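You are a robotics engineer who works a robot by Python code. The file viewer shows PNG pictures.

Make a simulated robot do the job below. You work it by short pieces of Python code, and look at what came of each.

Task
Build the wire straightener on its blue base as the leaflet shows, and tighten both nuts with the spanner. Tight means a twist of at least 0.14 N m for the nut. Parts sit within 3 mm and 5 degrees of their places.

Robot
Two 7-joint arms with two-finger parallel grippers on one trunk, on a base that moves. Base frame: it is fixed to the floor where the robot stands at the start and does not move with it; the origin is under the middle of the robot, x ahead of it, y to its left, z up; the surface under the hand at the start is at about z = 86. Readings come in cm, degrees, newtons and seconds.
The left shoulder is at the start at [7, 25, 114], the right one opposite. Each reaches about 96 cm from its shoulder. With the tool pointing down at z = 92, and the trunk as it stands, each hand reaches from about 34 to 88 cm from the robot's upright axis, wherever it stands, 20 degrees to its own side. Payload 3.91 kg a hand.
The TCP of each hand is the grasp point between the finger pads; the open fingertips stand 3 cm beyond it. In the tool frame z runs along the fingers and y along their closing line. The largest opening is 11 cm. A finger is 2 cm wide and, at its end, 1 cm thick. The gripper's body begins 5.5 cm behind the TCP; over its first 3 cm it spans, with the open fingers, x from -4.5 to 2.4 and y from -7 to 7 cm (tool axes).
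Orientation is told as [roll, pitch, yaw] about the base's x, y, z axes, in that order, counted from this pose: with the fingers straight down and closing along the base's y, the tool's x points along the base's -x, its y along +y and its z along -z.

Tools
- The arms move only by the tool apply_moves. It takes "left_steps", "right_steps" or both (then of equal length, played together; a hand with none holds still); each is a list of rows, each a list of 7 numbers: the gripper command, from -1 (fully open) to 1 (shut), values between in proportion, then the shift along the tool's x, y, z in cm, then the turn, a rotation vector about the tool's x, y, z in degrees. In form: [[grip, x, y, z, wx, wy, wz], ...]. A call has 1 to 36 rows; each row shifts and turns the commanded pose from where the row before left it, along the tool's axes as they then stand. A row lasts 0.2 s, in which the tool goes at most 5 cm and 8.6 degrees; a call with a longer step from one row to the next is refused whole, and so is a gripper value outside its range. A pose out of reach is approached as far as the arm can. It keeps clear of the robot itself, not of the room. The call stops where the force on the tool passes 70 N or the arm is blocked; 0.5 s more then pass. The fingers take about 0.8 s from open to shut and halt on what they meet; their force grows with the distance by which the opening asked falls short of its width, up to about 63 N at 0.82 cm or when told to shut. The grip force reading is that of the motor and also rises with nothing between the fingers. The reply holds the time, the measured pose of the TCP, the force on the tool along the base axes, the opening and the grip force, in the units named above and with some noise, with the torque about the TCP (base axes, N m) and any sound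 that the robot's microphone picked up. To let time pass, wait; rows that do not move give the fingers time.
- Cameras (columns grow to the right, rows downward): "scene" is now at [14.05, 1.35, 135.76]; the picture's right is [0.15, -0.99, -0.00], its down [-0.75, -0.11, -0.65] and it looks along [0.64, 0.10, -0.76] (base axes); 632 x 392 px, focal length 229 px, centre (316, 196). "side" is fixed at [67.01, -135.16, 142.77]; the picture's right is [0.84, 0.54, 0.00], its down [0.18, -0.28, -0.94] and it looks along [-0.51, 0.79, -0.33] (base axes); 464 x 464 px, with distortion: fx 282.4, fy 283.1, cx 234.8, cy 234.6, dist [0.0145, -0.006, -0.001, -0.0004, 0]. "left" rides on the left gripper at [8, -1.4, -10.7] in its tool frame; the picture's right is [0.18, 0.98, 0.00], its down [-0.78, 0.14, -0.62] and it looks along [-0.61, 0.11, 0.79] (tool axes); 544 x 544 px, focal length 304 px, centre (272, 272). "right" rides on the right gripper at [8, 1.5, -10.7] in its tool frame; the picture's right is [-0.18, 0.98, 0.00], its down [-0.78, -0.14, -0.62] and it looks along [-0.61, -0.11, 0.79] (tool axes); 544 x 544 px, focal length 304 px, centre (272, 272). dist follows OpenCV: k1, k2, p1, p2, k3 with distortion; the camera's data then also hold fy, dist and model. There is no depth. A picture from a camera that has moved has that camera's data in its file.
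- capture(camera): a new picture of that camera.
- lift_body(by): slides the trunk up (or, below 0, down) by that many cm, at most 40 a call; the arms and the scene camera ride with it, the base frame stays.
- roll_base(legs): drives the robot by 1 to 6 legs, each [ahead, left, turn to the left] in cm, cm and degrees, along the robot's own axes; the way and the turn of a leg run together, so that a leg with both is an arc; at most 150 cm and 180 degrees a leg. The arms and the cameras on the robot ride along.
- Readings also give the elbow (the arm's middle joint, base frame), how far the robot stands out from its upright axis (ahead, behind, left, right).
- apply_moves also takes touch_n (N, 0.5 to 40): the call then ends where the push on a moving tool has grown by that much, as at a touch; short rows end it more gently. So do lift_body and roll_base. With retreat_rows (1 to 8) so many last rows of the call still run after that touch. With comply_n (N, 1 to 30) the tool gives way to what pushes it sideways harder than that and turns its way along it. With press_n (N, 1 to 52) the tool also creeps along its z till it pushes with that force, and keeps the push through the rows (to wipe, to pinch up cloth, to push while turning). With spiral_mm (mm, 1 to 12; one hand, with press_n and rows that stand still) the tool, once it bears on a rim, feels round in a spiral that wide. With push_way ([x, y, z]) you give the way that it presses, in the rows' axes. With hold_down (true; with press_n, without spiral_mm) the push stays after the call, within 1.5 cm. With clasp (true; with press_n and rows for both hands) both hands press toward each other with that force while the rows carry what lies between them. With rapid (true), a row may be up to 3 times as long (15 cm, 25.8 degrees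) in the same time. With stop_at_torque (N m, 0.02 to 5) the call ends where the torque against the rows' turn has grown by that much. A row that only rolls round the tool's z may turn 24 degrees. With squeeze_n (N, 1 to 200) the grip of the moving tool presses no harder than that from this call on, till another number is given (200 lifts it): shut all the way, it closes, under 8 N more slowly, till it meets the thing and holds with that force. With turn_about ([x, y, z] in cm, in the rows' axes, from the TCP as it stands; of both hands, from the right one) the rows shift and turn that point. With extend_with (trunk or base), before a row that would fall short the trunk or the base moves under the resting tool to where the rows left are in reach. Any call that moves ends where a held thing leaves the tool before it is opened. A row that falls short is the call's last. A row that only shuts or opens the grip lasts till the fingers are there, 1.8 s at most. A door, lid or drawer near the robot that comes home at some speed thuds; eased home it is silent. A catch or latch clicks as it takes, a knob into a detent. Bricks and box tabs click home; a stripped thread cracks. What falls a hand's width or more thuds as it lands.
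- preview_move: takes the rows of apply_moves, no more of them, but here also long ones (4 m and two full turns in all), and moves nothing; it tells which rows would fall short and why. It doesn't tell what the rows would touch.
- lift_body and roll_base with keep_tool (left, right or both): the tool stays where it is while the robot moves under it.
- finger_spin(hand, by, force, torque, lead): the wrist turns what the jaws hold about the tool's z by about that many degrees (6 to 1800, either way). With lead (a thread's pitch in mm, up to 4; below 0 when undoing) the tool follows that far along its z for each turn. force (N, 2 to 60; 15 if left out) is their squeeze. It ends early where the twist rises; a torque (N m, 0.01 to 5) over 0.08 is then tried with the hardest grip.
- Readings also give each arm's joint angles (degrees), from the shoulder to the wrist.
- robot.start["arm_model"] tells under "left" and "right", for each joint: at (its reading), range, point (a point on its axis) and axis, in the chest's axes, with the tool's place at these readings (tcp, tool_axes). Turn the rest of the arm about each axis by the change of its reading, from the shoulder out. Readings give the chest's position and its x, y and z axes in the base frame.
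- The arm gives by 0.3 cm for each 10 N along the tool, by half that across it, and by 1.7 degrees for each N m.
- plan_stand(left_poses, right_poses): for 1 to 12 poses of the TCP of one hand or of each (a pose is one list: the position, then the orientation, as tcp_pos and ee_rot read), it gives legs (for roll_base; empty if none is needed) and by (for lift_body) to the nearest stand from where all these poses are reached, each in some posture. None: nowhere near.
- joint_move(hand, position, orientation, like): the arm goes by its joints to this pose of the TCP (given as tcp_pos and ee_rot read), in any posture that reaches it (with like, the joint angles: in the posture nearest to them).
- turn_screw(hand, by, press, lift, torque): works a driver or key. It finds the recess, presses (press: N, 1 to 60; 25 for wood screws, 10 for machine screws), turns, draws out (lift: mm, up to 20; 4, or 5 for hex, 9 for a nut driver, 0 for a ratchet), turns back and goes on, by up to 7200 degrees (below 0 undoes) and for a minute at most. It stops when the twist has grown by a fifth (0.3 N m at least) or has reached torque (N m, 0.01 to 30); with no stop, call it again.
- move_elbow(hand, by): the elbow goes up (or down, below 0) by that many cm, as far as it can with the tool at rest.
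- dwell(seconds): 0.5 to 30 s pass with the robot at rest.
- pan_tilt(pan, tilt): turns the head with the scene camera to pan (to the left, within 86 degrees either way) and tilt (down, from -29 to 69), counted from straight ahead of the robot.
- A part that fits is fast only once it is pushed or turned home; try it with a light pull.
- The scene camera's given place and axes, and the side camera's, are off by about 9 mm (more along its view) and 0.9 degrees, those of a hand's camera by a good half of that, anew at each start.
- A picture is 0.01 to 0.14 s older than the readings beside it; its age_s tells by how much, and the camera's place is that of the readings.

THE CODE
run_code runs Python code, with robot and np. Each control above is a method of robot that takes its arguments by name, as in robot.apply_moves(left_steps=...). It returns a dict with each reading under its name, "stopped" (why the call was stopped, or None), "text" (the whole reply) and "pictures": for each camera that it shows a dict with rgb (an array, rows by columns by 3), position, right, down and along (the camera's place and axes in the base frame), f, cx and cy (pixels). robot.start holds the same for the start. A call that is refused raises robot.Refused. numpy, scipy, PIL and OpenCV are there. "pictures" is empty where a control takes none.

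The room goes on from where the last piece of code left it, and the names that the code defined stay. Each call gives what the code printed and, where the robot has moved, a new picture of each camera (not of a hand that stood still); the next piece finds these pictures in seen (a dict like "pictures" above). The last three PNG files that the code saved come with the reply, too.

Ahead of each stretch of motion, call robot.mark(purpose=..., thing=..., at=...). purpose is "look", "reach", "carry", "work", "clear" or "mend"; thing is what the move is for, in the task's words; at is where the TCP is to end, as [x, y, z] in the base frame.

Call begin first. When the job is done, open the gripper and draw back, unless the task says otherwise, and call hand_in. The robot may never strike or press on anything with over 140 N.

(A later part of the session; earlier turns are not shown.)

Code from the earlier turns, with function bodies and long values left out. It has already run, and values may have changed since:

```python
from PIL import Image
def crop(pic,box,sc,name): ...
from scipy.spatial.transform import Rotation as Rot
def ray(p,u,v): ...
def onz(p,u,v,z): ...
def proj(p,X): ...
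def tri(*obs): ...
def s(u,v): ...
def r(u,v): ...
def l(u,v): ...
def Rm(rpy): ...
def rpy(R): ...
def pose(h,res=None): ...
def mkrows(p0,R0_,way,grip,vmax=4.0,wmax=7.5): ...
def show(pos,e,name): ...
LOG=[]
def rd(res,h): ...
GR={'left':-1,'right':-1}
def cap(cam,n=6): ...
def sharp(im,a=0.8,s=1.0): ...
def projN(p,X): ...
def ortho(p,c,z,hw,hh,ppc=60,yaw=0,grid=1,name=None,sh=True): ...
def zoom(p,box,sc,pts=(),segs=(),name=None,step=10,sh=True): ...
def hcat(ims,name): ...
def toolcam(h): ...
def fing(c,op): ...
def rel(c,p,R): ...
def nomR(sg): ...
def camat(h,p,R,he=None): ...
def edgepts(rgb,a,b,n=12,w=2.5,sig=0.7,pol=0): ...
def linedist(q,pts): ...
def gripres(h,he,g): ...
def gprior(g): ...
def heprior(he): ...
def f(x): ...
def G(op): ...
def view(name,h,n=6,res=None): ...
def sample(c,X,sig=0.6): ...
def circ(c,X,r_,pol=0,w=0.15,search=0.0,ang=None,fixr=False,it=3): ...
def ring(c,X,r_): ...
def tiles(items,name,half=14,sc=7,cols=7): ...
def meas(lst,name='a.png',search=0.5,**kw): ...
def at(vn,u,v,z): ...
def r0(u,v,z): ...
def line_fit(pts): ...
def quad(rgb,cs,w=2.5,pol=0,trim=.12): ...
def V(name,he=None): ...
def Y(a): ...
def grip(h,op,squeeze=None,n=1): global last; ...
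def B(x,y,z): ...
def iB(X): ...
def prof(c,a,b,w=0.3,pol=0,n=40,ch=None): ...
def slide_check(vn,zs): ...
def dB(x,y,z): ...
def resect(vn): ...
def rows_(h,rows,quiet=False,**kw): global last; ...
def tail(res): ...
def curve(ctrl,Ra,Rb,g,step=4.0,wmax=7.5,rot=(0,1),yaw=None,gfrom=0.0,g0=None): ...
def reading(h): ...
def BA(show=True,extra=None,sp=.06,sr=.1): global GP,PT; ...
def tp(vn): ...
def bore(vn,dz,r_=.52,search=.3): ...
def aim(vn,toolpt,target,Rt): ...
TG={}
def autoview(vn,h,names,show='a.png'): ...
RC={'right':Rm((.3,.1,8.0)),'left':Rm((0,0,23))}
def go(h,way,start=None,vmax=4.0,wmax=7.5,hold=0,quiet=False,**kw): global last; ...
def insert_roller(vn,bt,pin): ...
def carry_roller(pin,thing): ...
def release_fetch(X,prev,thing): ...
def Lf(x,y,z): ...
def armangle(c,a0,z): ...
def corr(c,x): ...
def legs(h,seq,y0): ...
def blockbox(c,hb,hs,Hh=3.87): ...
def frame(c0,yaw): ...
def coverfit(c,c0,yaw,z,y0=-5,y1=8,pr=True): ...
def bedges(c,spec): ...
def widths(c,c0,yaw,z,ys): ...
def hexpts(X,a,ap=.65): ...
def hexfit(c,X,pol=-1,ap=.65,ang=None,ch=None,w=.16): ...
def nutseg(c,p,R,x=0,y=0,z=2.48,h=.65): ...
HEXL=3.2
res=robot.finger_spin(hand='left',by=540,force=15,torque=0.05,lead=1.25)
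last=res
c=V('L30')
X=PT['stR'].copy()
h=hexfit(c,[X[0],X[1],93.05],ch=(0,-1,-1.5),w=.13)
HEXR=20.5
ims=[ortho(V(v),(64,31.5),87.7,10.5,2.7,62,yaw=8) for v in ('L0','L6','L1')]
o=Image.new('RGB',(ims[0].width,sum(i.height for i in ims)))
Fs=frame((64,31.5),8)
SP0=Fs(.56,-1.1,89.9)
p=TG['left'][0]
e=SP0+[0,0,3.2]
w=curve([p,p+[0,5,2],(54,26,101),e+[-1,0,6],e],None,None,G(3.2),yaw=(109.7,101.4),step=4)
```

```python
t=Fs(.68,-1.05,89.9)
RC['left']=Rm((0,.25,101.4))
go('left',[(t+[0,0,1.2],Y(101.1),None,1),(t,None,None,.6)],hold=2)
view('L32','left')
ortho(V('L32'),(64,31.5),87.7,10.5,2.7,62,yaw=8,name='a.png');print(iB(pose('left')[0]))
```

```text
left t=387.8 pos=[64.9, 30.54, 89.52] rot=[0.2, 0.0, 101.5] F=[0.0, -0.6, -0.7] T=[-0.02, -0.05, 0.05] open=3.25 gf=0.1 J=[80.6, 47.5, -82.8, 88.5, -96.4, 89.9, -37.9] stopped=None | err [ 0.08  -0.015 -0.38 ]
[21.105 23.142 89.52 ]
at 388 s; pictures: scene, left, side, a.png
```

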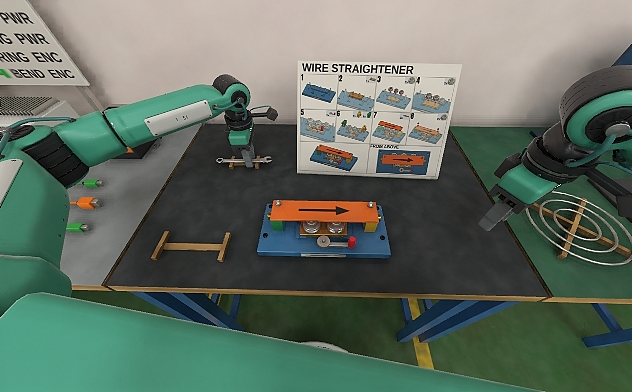

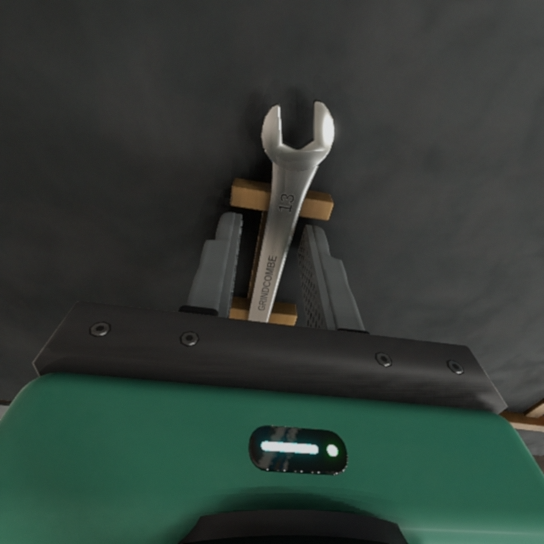

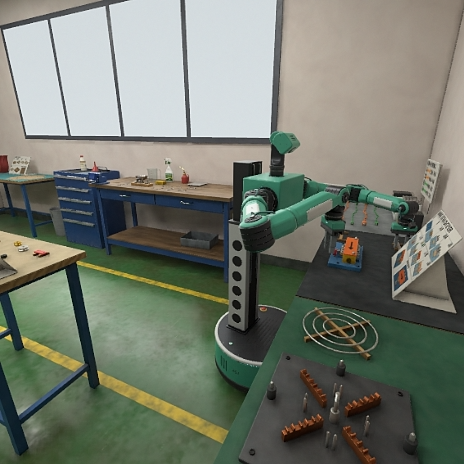

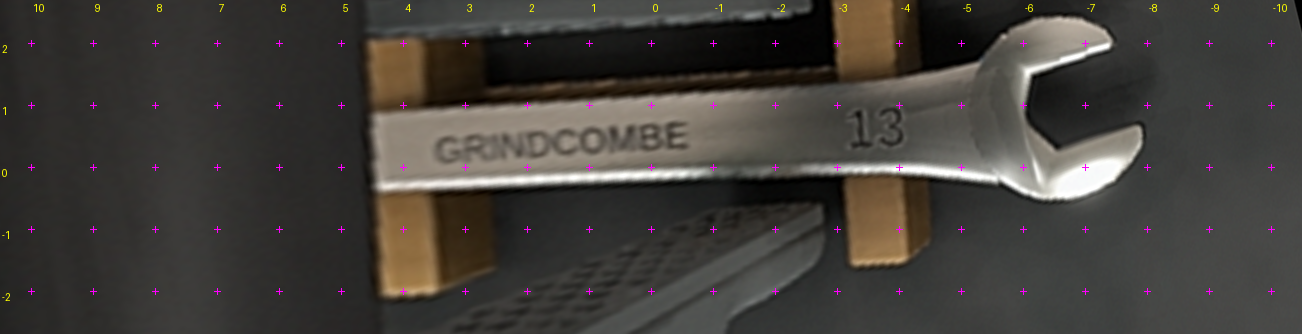

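```python
p,R=pose('left');go('left',[(p+[-.07,0,.3],None)],quiet=True)
grip('left',None,squeeze=200,n=2)
view('L33','left');SPK=pose('left')
ortho(V('L33'),(64,31.5),87.7,10.5,2.7,62,yaw=8,name='a.png')
def jawview(vn,z,name,hw=2.2,ppc=170,segs=None,center=(5.7,0)):
    p,R=tp(vn);cc=p+R@[center[0],center[1],0];yaw=rpy(R)[2];return ortho(V(vn),cc,z,hw,hw,ppc,yaw=yaw+180,name=name)
hcat([jawview(v,87.7,None) for v in ('L31','L33')],'b.png')
```

```text
left t=389.2 pos=[64.84, 30.5, 90.07] rot=[0.2, 0.0, 101.5] F=[0.1, -0.1, 0.2] T=[-0.04, -0.05, 0.03] open=1.32 gf=62.3 J=[80.9, 47.6, -82.7, 88.8, -96.2, 90.3, -37.7] stopped=None
at 389 s; pictures: scene, left, side, a.png, b.png
```

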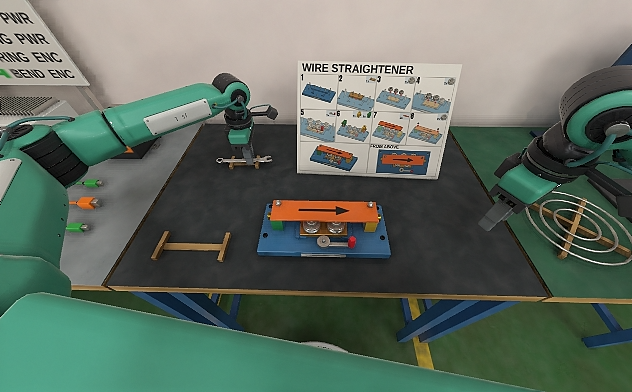

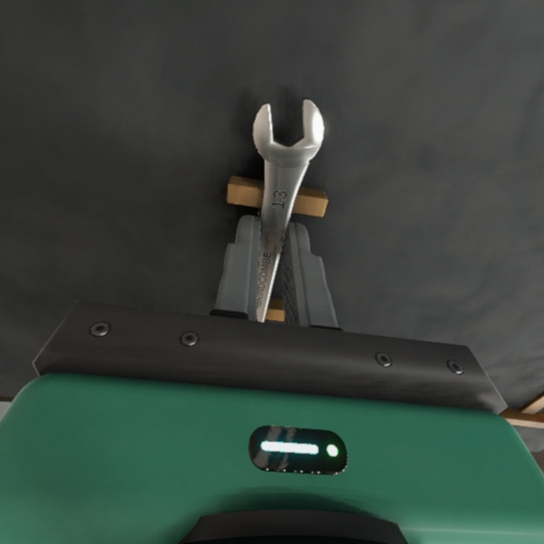

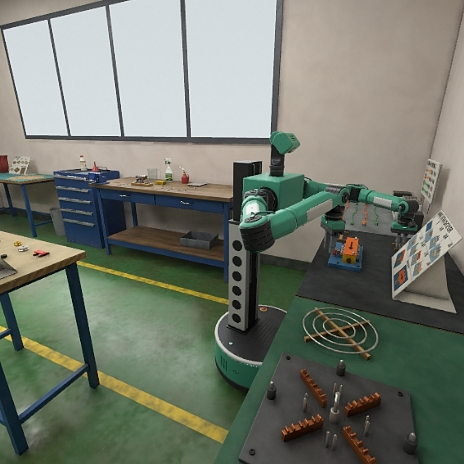

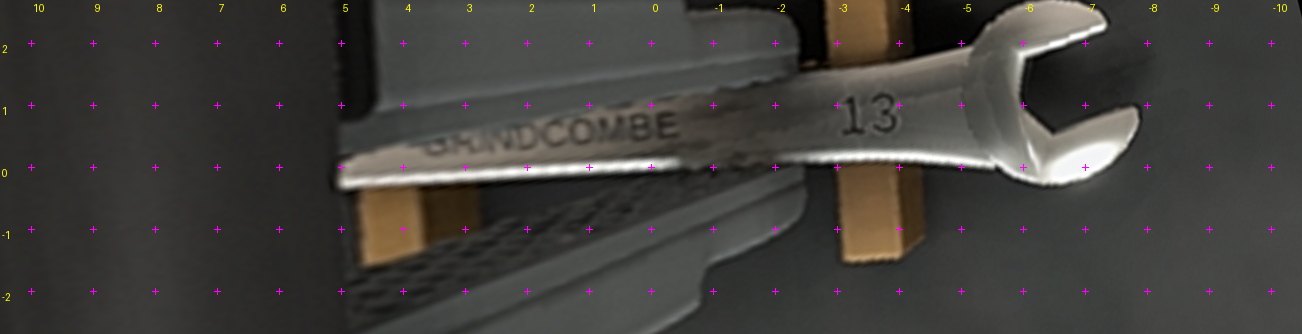

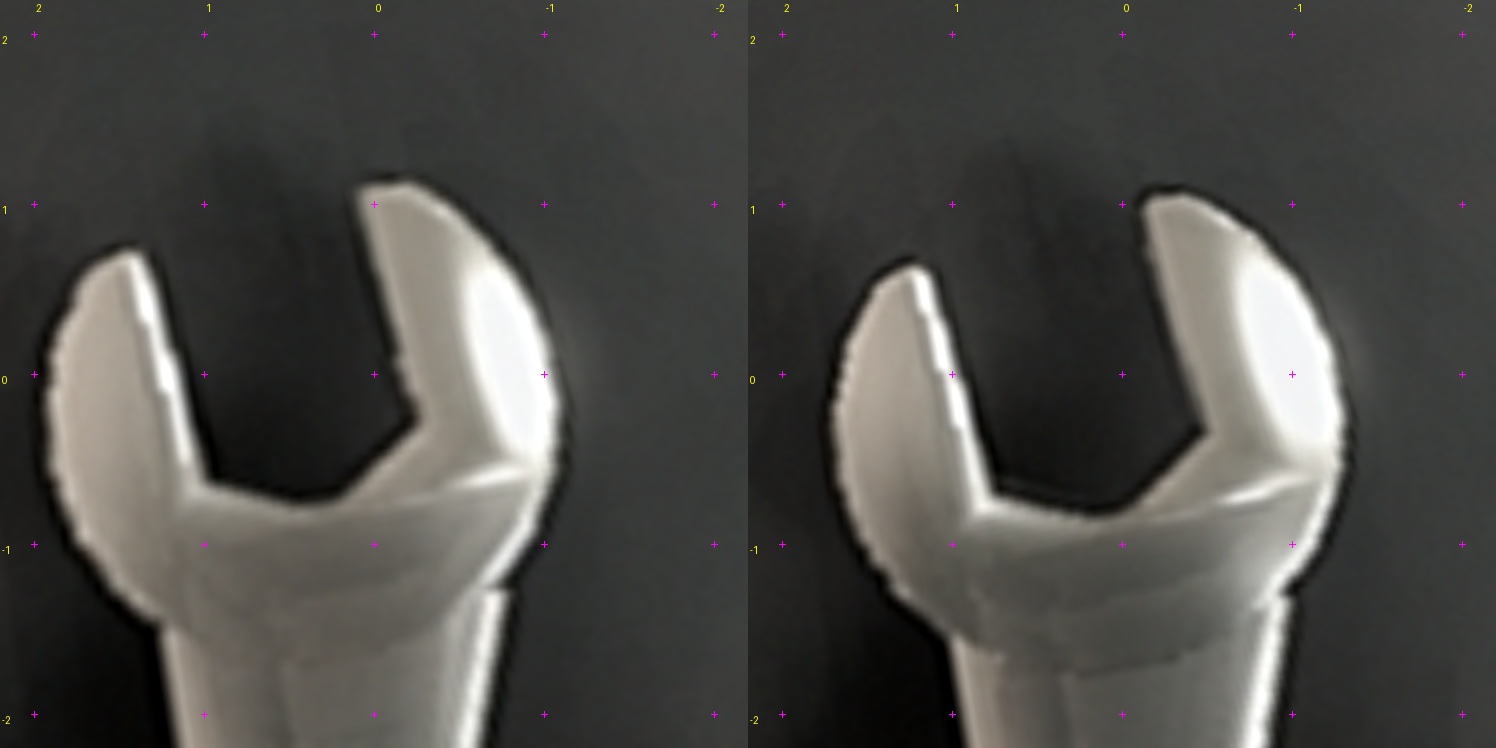

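```python
def jawfit(vn,dz,J0=(5.535,-.247),a0=16.5,pr=True,s0=-.15,s1=.8):
    """returns jaw centre (world, at top face), opening direction (world yaw)"""
    p,R=tp(vn);c=V(vn);C=p+R@[J0[0],J0[1],dz];a=rpy(R)[2]+180+a0
    for it in range(2):
        F=frame(C,a);z=C[2]
        l_=.66+prof(c,F(s0,.66,z),F(s1,.66,z),w=.2,ch=(0,1,1));r_=-.66+prof(c,F(s0,-.66,z),F(s1,-.66,z),w=.2,ch=(0,-1,-1))
        sl_=((l_[1]+r_[1])-(l_[0]+r_[0]))/2/((s1-s0)/2);ym=(l_[2]+r_[2])/2-sl_*(s0+s1)/2
        u=np.array([.5,.866]);A=np.array([-.75,0.])
        d1=prof(c,F(*(A+.2*u),z),F(*(A+.6*u),z),w=.2,ch=(0,1,1))[2];u2=u*[1,-1];d2=-prof(c,F(*(A+.2*u2),z),F(*(A+.6*u2),z),w=.2,ch=(0,-1,-1))[2]
        C=F(-(d1+d2)/2/.866,ym,z);a=a+np.degrees(sl_)
    if pr: print(vn,'jaw',C,'dir',round(a,2),'gap',l_-r_,'in tool',R.T@(C-p),round(a-rpy(R)[2]-180,2))
    return C,a,R.T@(C-p),a-rpy(R)[2]-180
for v,dz,j0,a0 in (('L31',5.58,(5.6,-.42),15),('L32',1.92,(5.6,-.0),15),('L33',2.47,(5.535,-.247),16.5)): jf=jawfit(v,dz,j0,a0)
JT=jf[2];JA=jf[3]
def jawsegs(c,C,a):
    F=frame(C,a);z=C[2];return [projN(c,[F(1.1,.65,z),F(-.375,.65,z),F(-.75,0,z),F(-.375,-.65,z),F(1.1,-.65,z)])]
zoom(V('L33'),(240,85,340,185),9,segs=jawsegs(V('L33'),jf[0],jf[1]),name='a.png')
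for v in ('L20','L21'):
    for z in (87.55,87.7): print(v,z,onz(V(v),*{'L20':(59.6,256.7),'L21':(30.5,283)}[v],z))
F=frame(*jawfit('L31',5.58,(5.6,-.42),15,pr=False)[:2]);print(F(-.375,-.65,87.6))
F=frame(*jawfit('L32',1.92,(5.6,0),15,pr=False)[:2]);print(F(-.375,-.65,87.6))
```

```text
L31 jaw [65.965 25.111 87.649] dir 295.8 gap [1.29  1.3   1.295] in tool [ 5.542 -0.46   5.579] 14.4
L32 jaw [65.903 25.027 87.6  ] dir 295.9 gap [1.3   1.315 1.305] in tool [5.602 0.11  1.92 ] 14.4
L33 jaw [66.162 25.155 87.599] dir 297.7 gap [1.29  1.295 1.29 ] in tool [ 5.501 -0.239  2.47 ] 16.2
L20 87.55 [65.214 25.124 87.55 ]
L20 87.7 [65.119 24.993 87.7  ]
L21 87.55 [65.22  25.139 87.55 ]
L21 87.7 [65.104 24.982 87.7  ]
[65.217 25.166 87.6  ]
[65.154 25.08  87.6  ]
at 389 s; pictures: a.png
```

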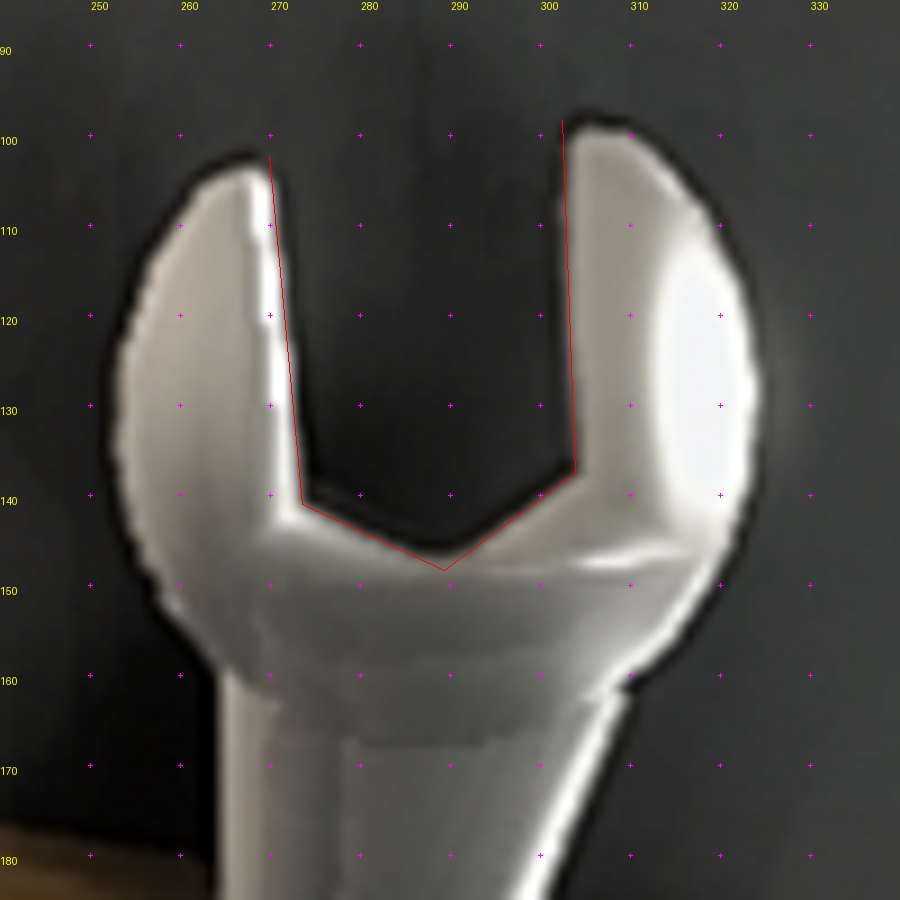

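```python
def jawpose(nut,a,back,ztop):
    psi=a-180-JA;R=Y(psi);u=np.array([np.cos(np.radians(a)),np.sin(np.radians(a)),0])
    C=np.array([nut[0],nut[1],ztop])-back*u;return C-R@JT,psi
AL=HEXL+270;e,psi=jawpose(PT['stL'],AL,2.1,94.1);print(e,psi)
robot.mark(purpose='carry',thing='spanner',at=jawpose(PT['stL'],AL,0,93.05)[0].round(1).tolist())
p,R=pose('left')
w=curve([p,p+[0,0,9],p+[-4,-1,10],e+[3,2,3],e+[0,0,2],e],None,None,1,yaw=(101.1,psi),step=3.5,rot=(.15,.9))
print([x[0].round(0).tolist() for x in w])
go('left',w,hold=3)
autoview('L34','left',['scLB','scLF','stL'],show='c.png');c=V('L34')
jf=jawfit('L34',2.47)
h=hexfit(c,[*PT['stL'][:2],93.05],ch=(0,-1,-1.5),w=.13);print(h,PT['stL'])
zoom(c,(235,30,345,175),7,segs=jawsegs(c,jf[0],jf[1])+[projN(c,hexpts(h[0],h[1],h[2])),ring(c,PT['stL'],.31)],name='a.png')
```

```text
[46.099 22.76  96.57 ] 77.0015567342794
[[65.0, 30.0, 93.0], [63.0, 30.0, 96.0], [60.0, 29.0, 98.0], [57.0, 28.0, 99.0], [54.0, 27.0, 99.0], [51.0, 25.0, 99.0], [48.0, 24.0, 98.0], [46.0, 23.0, 97.0]]
left t=391.5 pos=[46.12, 22.77, 96.65] rot=[-0.1, 0.2, 77.4] F=[0.3, -0.2, -2.0] T=[-0.06, 0.03, -0.02] open=1.32 gf=63.1 J=[85.5, 55.4, -80.3, 125.7, -88.7, 95.9, -32.4] stopped=None | err [0.021 0.01  0.08 ]
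L34 dv [-0.091 -0.015 -0.002 -0.035 -0.052  0.055] rms px 0.03
L34 jaw [45.045 17.337 94.2  ] dir 275.16 gap [1.35 1.33 1.34] in tool [ 5.492 -0.209  2.47 ] 17.71
(array([45.199, 15.245, 93.05 ]), np.float64(2.174760781876309), np.float64(0.6440581509200068), np.float64(0.004287723933987186)) [45.212 15.249 93.705]
at 392 s; pictures: scene, left, side, c.png, a.png
```

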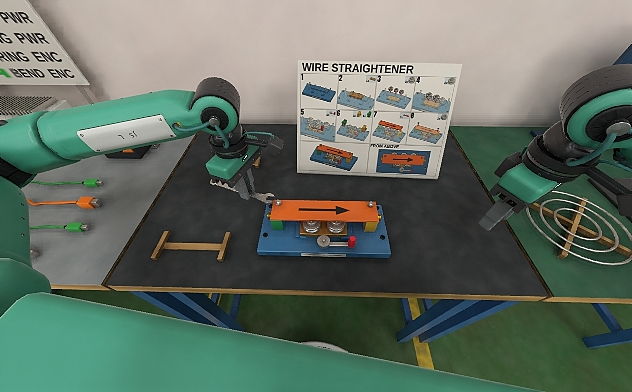

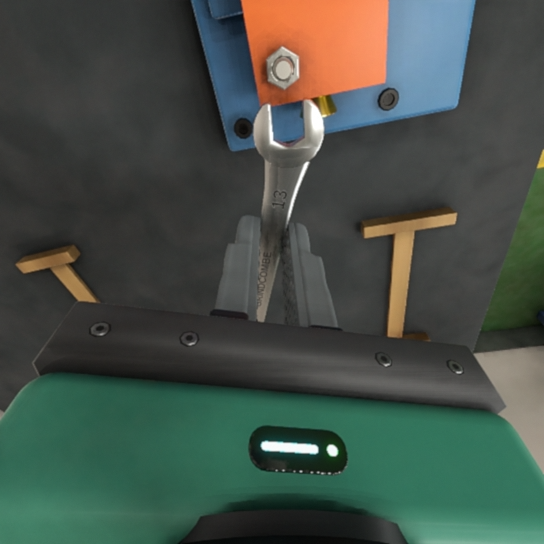

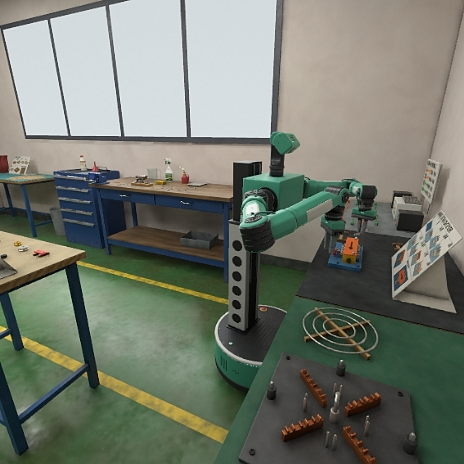

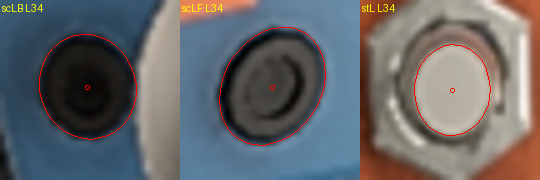

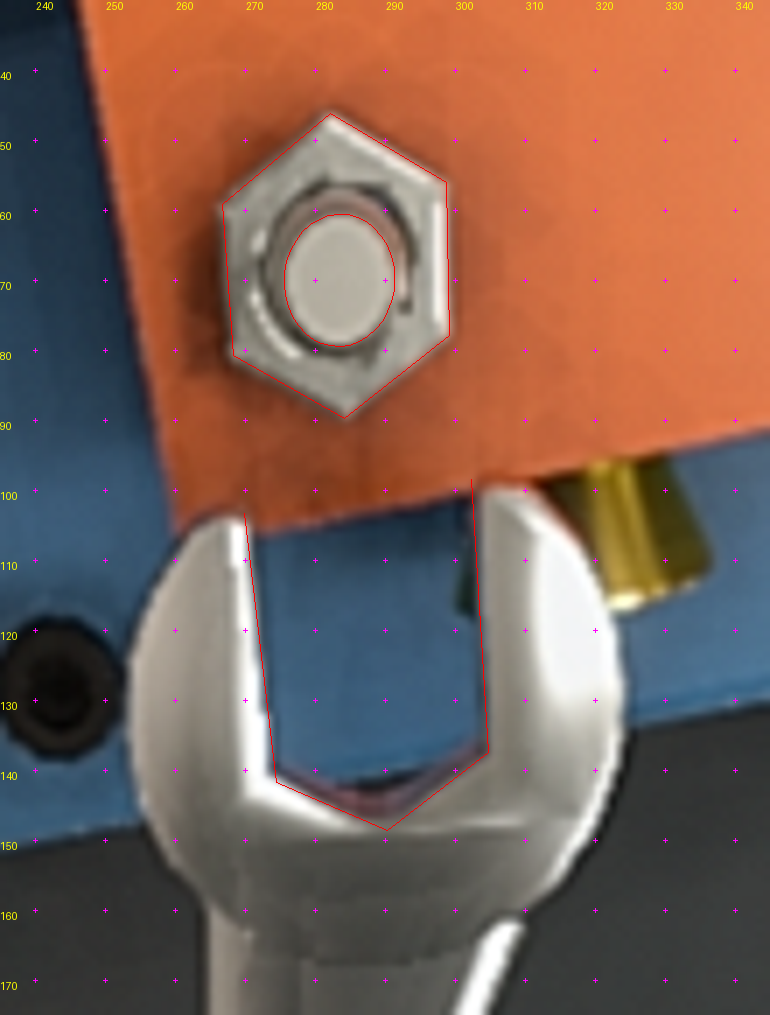

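```python
JT=np.array([5.50,-.23,2.47]);JA=16.3
def jawstate(vn,nut,a):
    p,R=tp(vn);C=p+R@JT;u=np.array([np.cos(np.radians(a)),np.sin(np.radians(a)),0]);n=np.array([-u[1],u[0],0]);d=np.array(nut)-C
    aj=np.degrees(np.arctan2(*(R@[1,0,0])[1::-1]))+JA;da=(a-aj+180)%360-180
    print(f'{vn}: nut ahead {d@u:.3f} left {d@n:.3f} head top z {C[2]:.3f} turn needed {da:.2f}');return C,u,n,d@u,d@n,da
def jawmove(seq,da=0,**kw):
    """seq: displacements of the jaw's centre (world) with step length; da: yaw change done in the first piece"""
    p=pose('left')[0];R0c=RC['left'];R1=Rot.from_euler('z',da,degrees=True).as_matrix()@R0c;C=p+R0c@JT
    return go('left',[(C+np.array(d)-R1@JT,R1,None,s_) for d,s_ in seq],**kw)
NL=np.array([45.203,15.246,93.05]);AL=272.3
C,u,n,ah,lf,da=jawstate('L34',NL,AL)
d0=(ah-1.7)*u+lf*n;dz=93.0-C[2]
res=jawmove([(d0+[0,0,dz+.45],.4),(d0+[0,0,dz-.35],.1)],da=da,touch_n=2.5)
autoview('L35','left',['scLB','scLF','stL'],show=None);c=V('L35')
C,u,n,ah,lf,da=jawstate('L35',NL,AL)
zoom(c,(235,30,345,175),7,segs=jawsegs(c,C,AL-da)+[projN(c,hexpts(NL,AL-270)),ring(c,PT['stL'],.31)],name='a.png')
```

```text
L34: nut ahead 2.083 left 0.056 head top z 94.200 turn needed -1.45
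left t=393.9 pos=[46.32, 22.38, 95.32] rot=[0.0, 0.5, 75.7] F=[-0.5, 0.4, 0.1] T=[-0.04, 0.03, -0.01] open=1.32 gf=63.1 J=[84.1, 54.7, -81.1, 125.3, -90.4, 94.9, -34.0] stopped=stopped in row 10 (left hand): the force on the tool changed by as much as was asked; the commanded pose now lies on the row's line, as far along as the tool got | err [-0.008  0.018  0.22 ]
L35 dv [-0.047 -0.043 -0.05   0.049  0.014  0.093] rms px 0.03
L35: nut ahead 1.685 left -0.005 head top z 92.844 turn needed 0.21
at 394 s; pictures: scene, left, side, a.png
```

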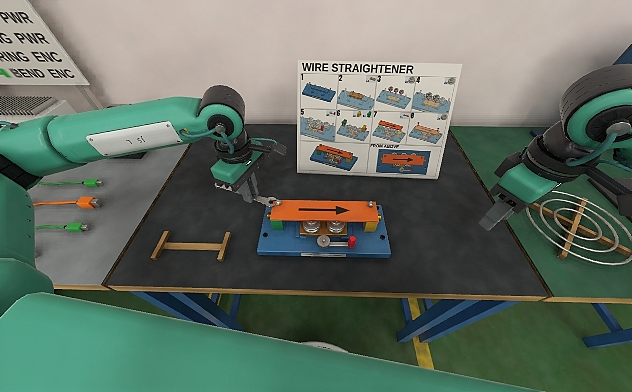

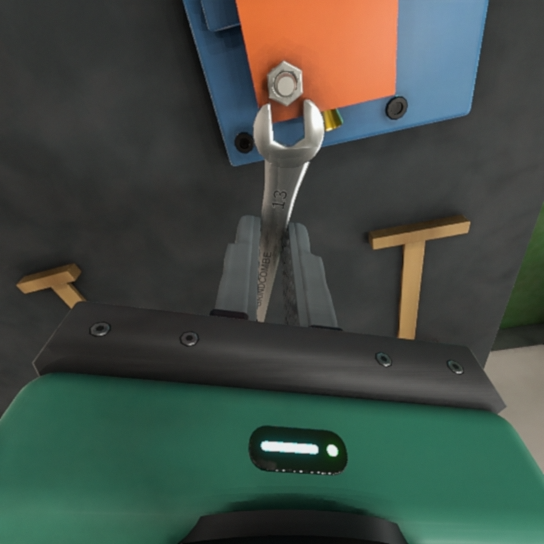

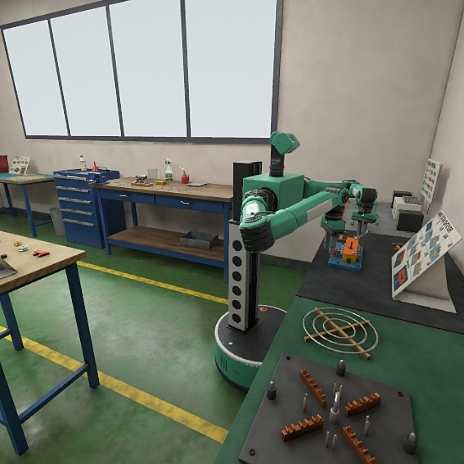

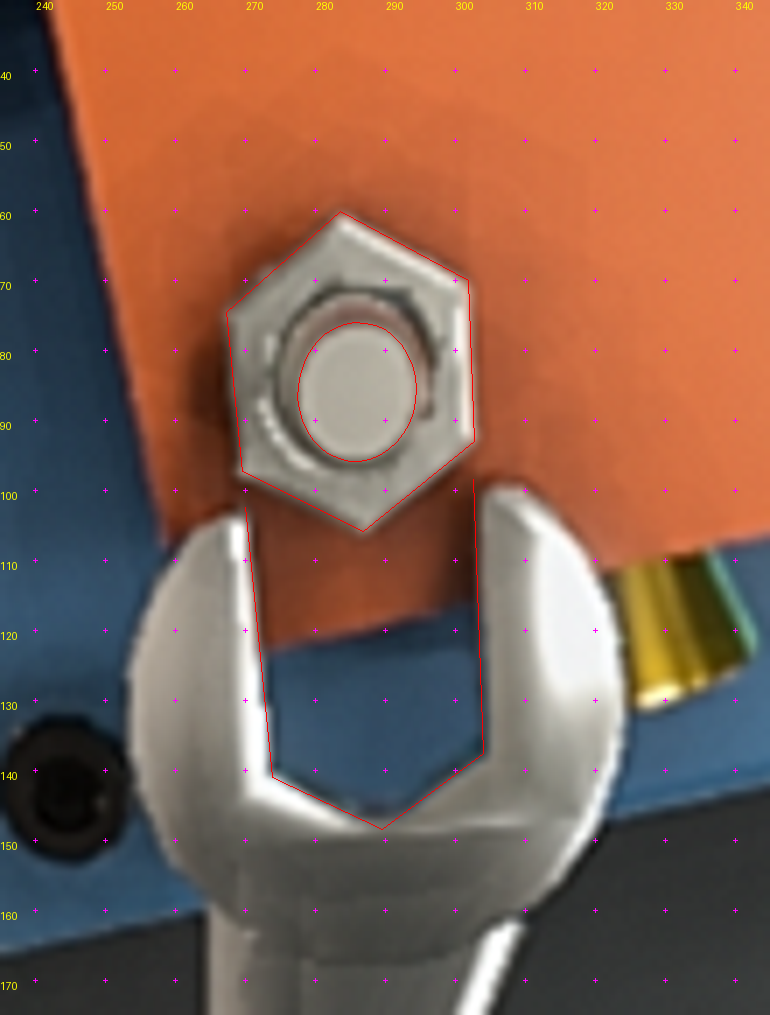

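```python
robot.mark(purpose='work',thing='left nut, with the spanner',at=(pose('left')[0]+1.69*u).round(1).tolist())
res=jawmove([(.15*u+(lf+.015)*n+[0,0,.1],.15),(.6*u+(lf+.015)*n+[0,0,.1],.1),(1.75*u+(lf+.015)*n+[0,0,.1],.17)],da=0,touch_n=6,hold=1)
autoview('L36','left',['scLB','scLF','stL'],show=None);c=V('L36')
C,u,n,ah,lf,da=jawstate('L36',NL,AL)
zoom(c,(235,70,345,185),8,segs=jawsegs(c,C,AL-da)+[projN(c,hexpts(NL,AL-270)),ring(c,PT['stL'],.31)],name='a.png')
```

```text
left t=397.5 pos=[46.46, 20.91, 95.59] rot=[0.3, 0.2, 75.5] F=[-1.1, 1.7, -0.4] T=[0.01, 0.09, -0.06] open=1.32 gf=62.8 J=[84.3, 52.1, -81.0, 124.7, -90.3, 95.6, -32.2] stopped=stopped in row 15 (left hand): the force on the tool changed by as much as was asked; the commanded pose now lies on the row's line, as far along as the tool got | err [0.059 0.278 0.17 ]
L36 dv [-0.066 -0.094 -0.202 -0.089 -0.043  0.099] rms px 0.04
L36: nut ahead 0.175 left -0.040 head top z 92.944 turn needed 0.40
at 398 s; pictures: scene, left, side, a.png
```

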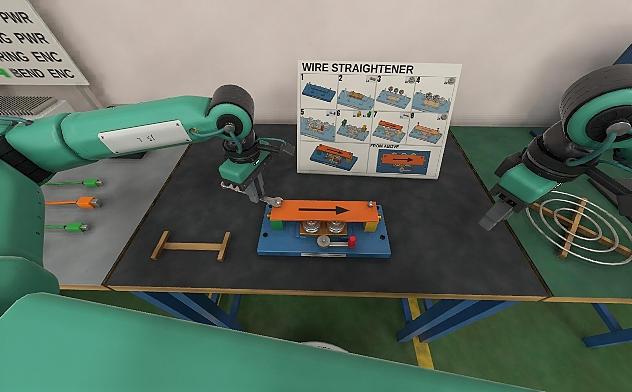

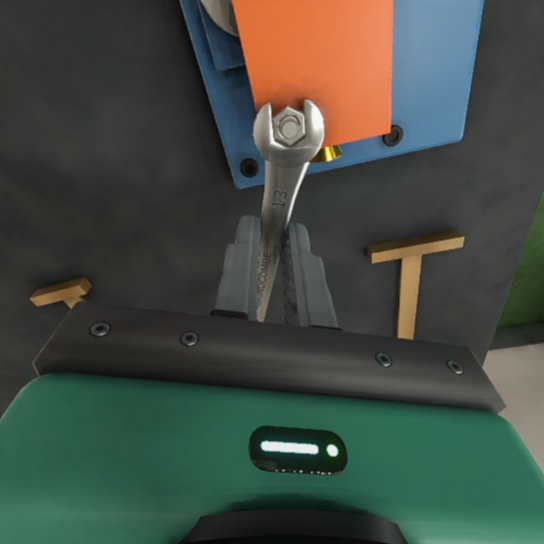

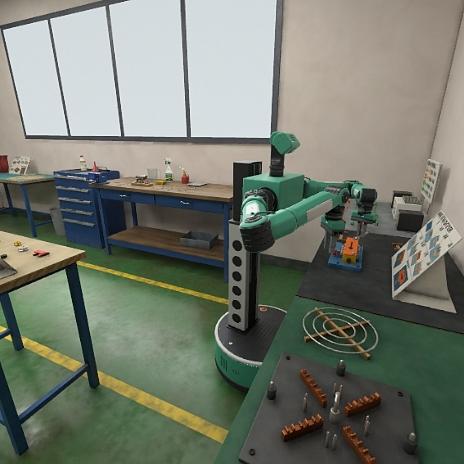

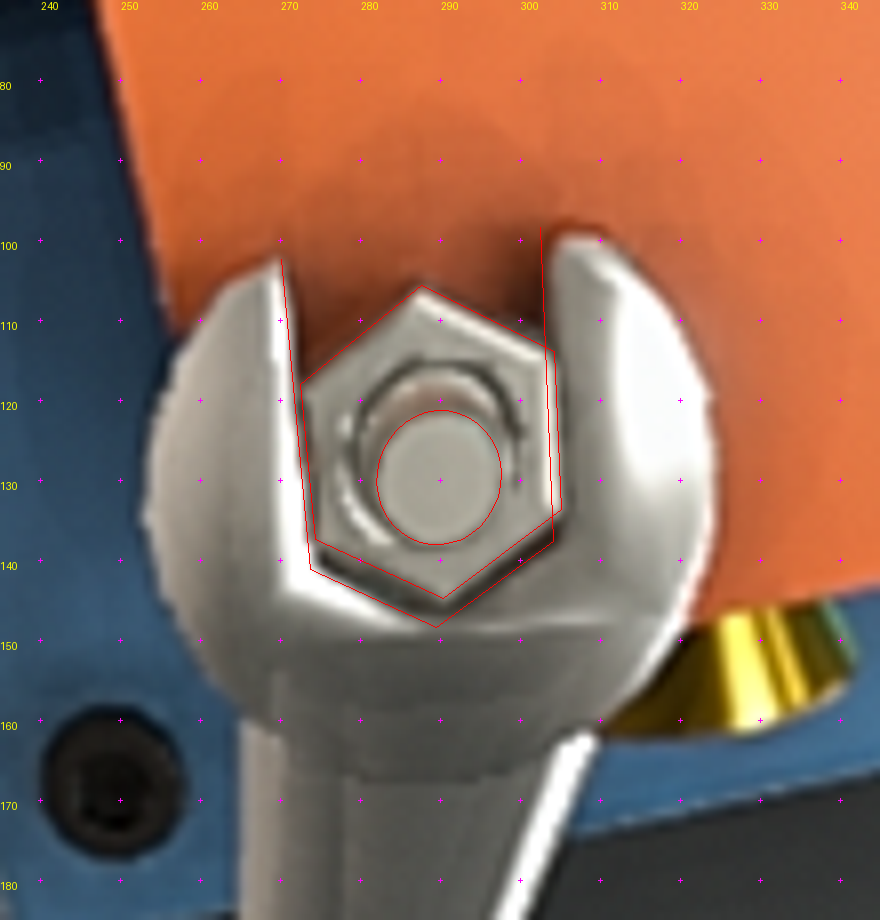

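```python
p,R=tp('L36');NT=R.T@(NL-p);print(NT)
def twist(res):
    p,R=pose('left',res);r_=-(R@NT)/100;F=np.array(res.get('left_mean force',res['left_wrist_force']));T=res['left_ft_torque']
    return T[2]+r_[0]*F[1]-r_[1]*F[0],F
def turn(da,nrows,hold=3,**kw):
    """clockwise from above by da about the nut"""
    res=rows_('left',[[1,0,0,0,0,0,da/nrows]]*nrows+[[1,0,0,0,0,0,0]]*hold,quiet=True,turn_about=[float(NT[0]),float(NT[1]),0.],**kw)
    if res['stopped']: print('stopped',res['stopped']);RC['left']=pose('left')[1]
    else: RC['left']=RC['left']@Rot.from_euler('z',da,degrees=True).as_matrix()
    return res
def tighten(maxdeg,goal=.24,first=1.5):
    tot=0;hist=[];step=first
    while tot<maxdeg:
        res=turn(step,max(2,int(np.ceil(step/.75))));tot+=step;tn,F=twist(res);hist.append((tot,tn))
        snd=[l_ for l_ in res['text'].split('\n') if any(w_ in l_.lower() for w_ in ('sound','crack','click','heard'))]
        print(f"{tot:5.1f} yaw {res['left_ee_rot'][2]:6.1f} twist {tn:6.3f} F {F} T {res['left_ft_torque']} {snd}")
        if tn>=goal or res['stopped'] or snd or np.linalg.norm(F)>20: break
    return hist
H1=tighten(9)
view('L37','left');zoom(V('L37'),(235,70,345,185),8,name='a.png')
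```

```text
[ 5.68  -0.242  2.365]
  1.5 yaw   74.4 twist  0.008 F [-0.96  2.7  -0.49] T [0.08, 0.03, -0.08] []
  3.0 yaw   72.4 twist  0.036 F [-1.74  2.04 -2.03] T [0.13, -0.05, -0.09] []
  4.5 yaw   70.9 twist  0.084 F [-1.83  3.36 -2.22] T [0.15, -0.1, -0.07] []
  6.0 yaw   69.6 twist  0.058 F [-1.19  3.62 -0.58] T [0.02, -0.03, -0.07] []
  7.5 yaw   68.0 twist  0.051 F [-2.41  3.22 -0.81] T [0.02, -0.03, -0.14] []
  9.0 yaw   66.4 twist  0.132 F [-2.17  3.24 -0.65] T [0.01, -0.13, -0.05] []
at 404 s; pictures: scene, left, side, a.png
```

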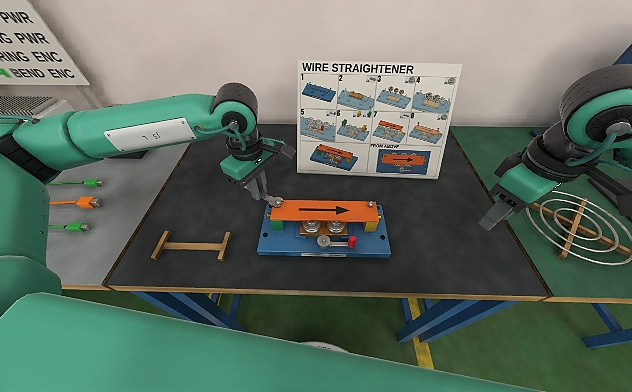

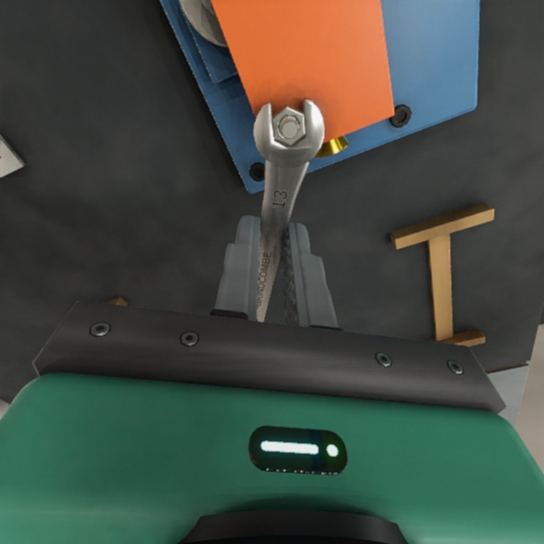

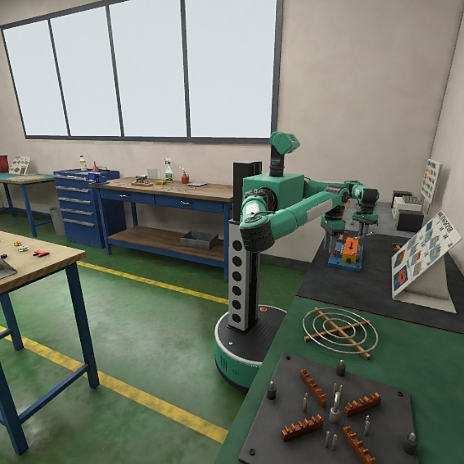

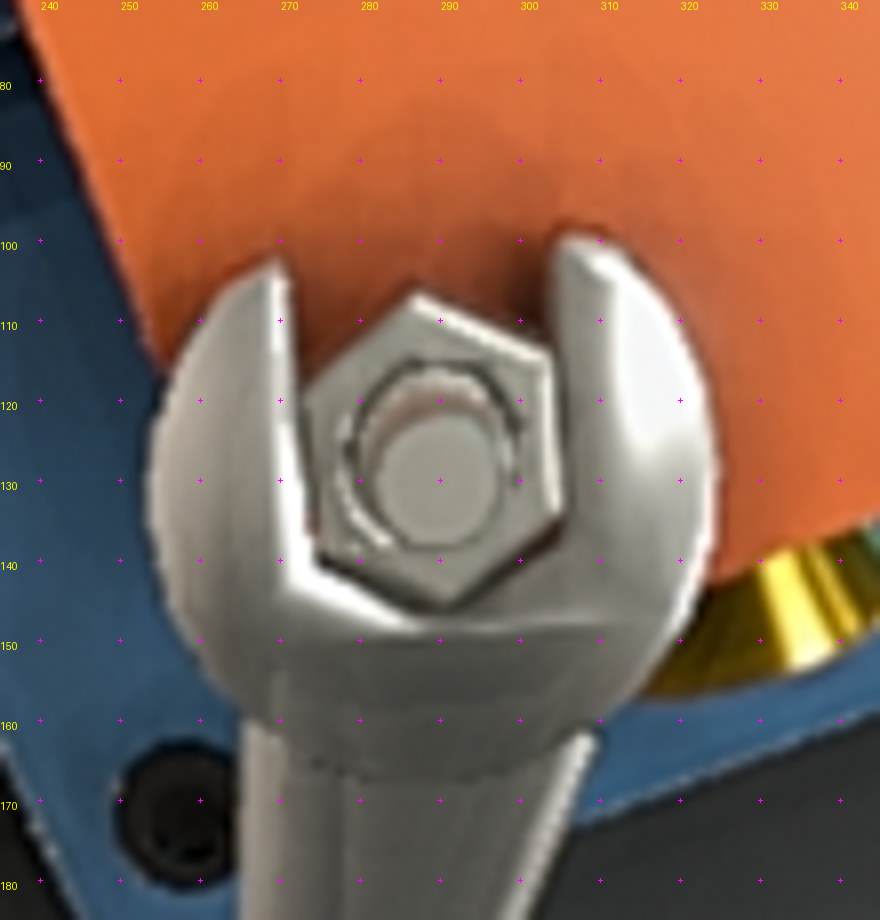

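```python
H2=tighten(24,goal=.25,first=4)
view('L38','left');zoom(V('L38'),(235,70,345,185),8,name='a.png')
```

```text
4.0 yaw   62.5 twist  0.168 F [-1.33  2.47 -0.54] T [0.02, -0.05, 0.04] []
  8.0 yaw   58.9 twist  0.193 F [-1.52  2.84 -0.75] T [0.09, 0.01, 0.04] []
 12.0 yaw   54.6 twist  0.201 F [-1.1   3.81 -1.09] T [0.1, -0.07, 0.03] []
 16.0 yaw   51.0 twist  0.260 F [-2.07  2.8  -0.28] T [0.05, 0.0, 0.07] []
at 412 s; pictures: scene, left, side, a.png
```

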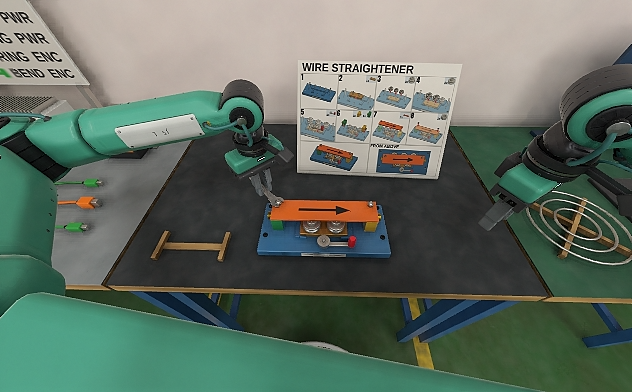

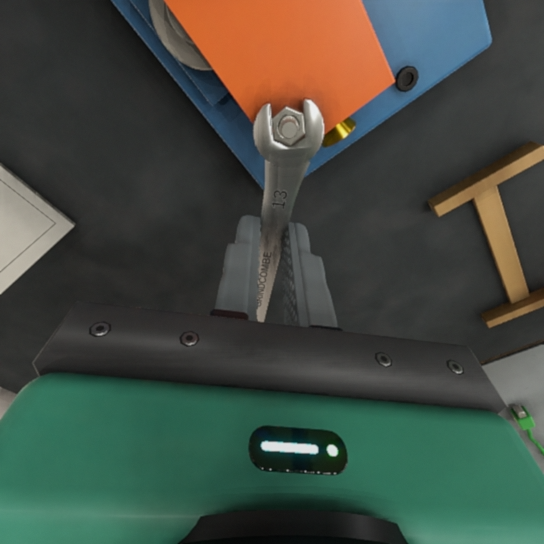

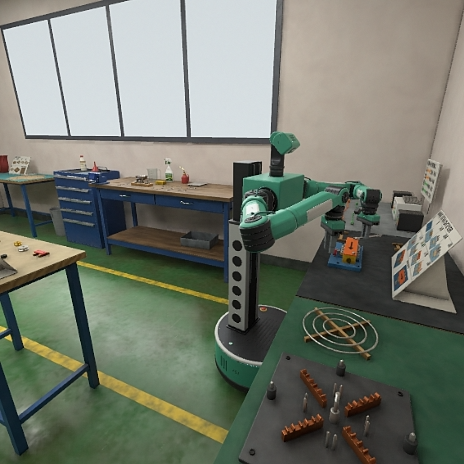

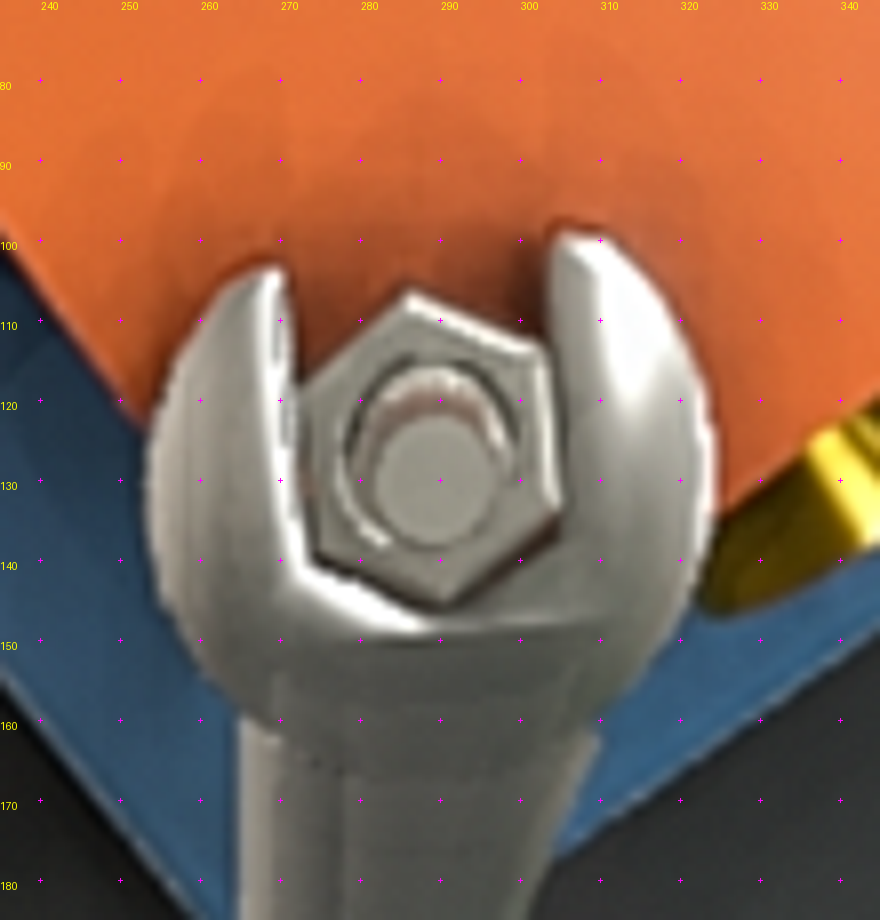

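```python
HL=np.array(H1+[(a+9,b) for a,b in H2]);print('fit',np.polyfit(HL[1:,0],HL[1:,1],1),np.polyval(np.polyfit(HL[1:,0],HL[1:,1],1),25))
autoview('L38b','left',['scLF','stL'],show=None);h=hexfit(V('L38b'),[*PT['stL'][:2],93.05]);print('left nut flats now',h[1])
uj=np.array([np.cos(np.radians(JA)),-np.sin(np.radians(JA)),0])
def offnut():
    rws=[[1,0,0,0,0,0,-1.1]]*2+[[1,*(-.25*uj),0,0,0],[1,*(-.6*uj+[0,0,-.15]),0,0,0],[1,*(-.6*uj+[0,0,-.9]),0,0,0],[1,0,0,-1.2,0,0,0],[1,0,0,0,0,0,0]]
    res=rows_('left',rws,turn_about=[float(NT[0]),float(NT[1]),0.]);RC['left']=RC['left']@Rot.from_euler('z',-2.2,degrees=True).as_matrix()
robot.mark(purpose='clear',thing='left nut, with the spanner',at=(pose('left')[0]+[.6,1.3,2.3]).round(1).tolist())
offnut()
AR=HEXR+210;e,psi=jawpose(PT['stR'],AR,2.1,94.1);print(e,psi)
robot.mark(purpose='carry',thing='spanner',at=jawpose(PT['stR'],AR,0,93.0)[0].round(1).tolist())
p,R=pose('left');y0=rpy(RC['left'])[2]
w=curve([p,p+[1,-2,2.5],e+[0,4,3.5],e+[0,0,2],e],None,None,1,yaw=(y0,psi),step=3.2,rot=(.05,.9))
print([x[0].round(0).tolist() for x in w])
go('left',w,hold=3)
autoview('L39','left',['scRB','scRF','stR','pC'],show='c.png');c=V('L39')
h=hexfit(c,[*PT['stR'][:2],93.05],ch=(0,-1,-1.5),w=.13);print(h,PT['stR'])
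C,u,n,ah,lf,da=jawstate('L39',h[0],h[1]+210)
zoom(c,(235,30,345,175),7,segs=jawsegs(c,C,h[1]+210-da)+[projN(c,hexpts(h[0],h[1],h[2])),ring(c,PT['stR'],.31)],name='a.png')
```

```text
fit [0.01  0.017] 0.2600870660073116
skip stL
L38b dv [-0.008 -0.071 -0.015 -0.03  -0.006  0.042] rms px 0.0
left nut flats now 40.51650595143296
left t=413.4 pos=[49.06, 21.19, 97.8] rot=[-0.1, 0.3, 52.8] F=[-0.2, 0.1, -1.0] T=[0.01, 0.01, 0.01] open=1.32 gf=63.2 J=[85.7, 51.0, -79.0, 120.2, -88.4, 97.7, -58.1] stopped=None
[53.999 -1.187 96.57 ] 34.2
[[50.0, 19.0, 99.0], [51.0, 16.0, 99.0], [51.0, 13.0, 100.0], [52.0, 10.0, 100.0], [53.0, 7.0, 99.0], [53.0, 4.0, 99.0], [54.0, 1.0, 98.0], [54.0, -1.0, 97.0]]
left t=416.6 pos=[53.82, -1.0, 96.47] rot=[0.1, 0.2, 34.1] F=[-0.1, -0.5, -0.1] T=[-0.02, 0.06, 0.02] open=1.32 gf=63.5 J=[85.4, 17.4, -82.3, 98.6, -93.5, 96.8, -65.1] stopped=None | err [-0.179  0.187 -0.1  ]
L39 dv [ 0.128 -0.017  0.009 -0.031 -0.014  0.027] rms px 0.01
(array([48.234, -6.09 , 93.05 ]), np.float64(19.246327080661796), np.float64(0.6489606384525195), np.float64(0.00526423740122306)) [48.244 -6.089 93.684]
L39: nut ahead 2.195 left 0.201 head top z 94.028 turn needed -1.18
at 417 s; pictures: scene, left, side, c.png, a.png
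```

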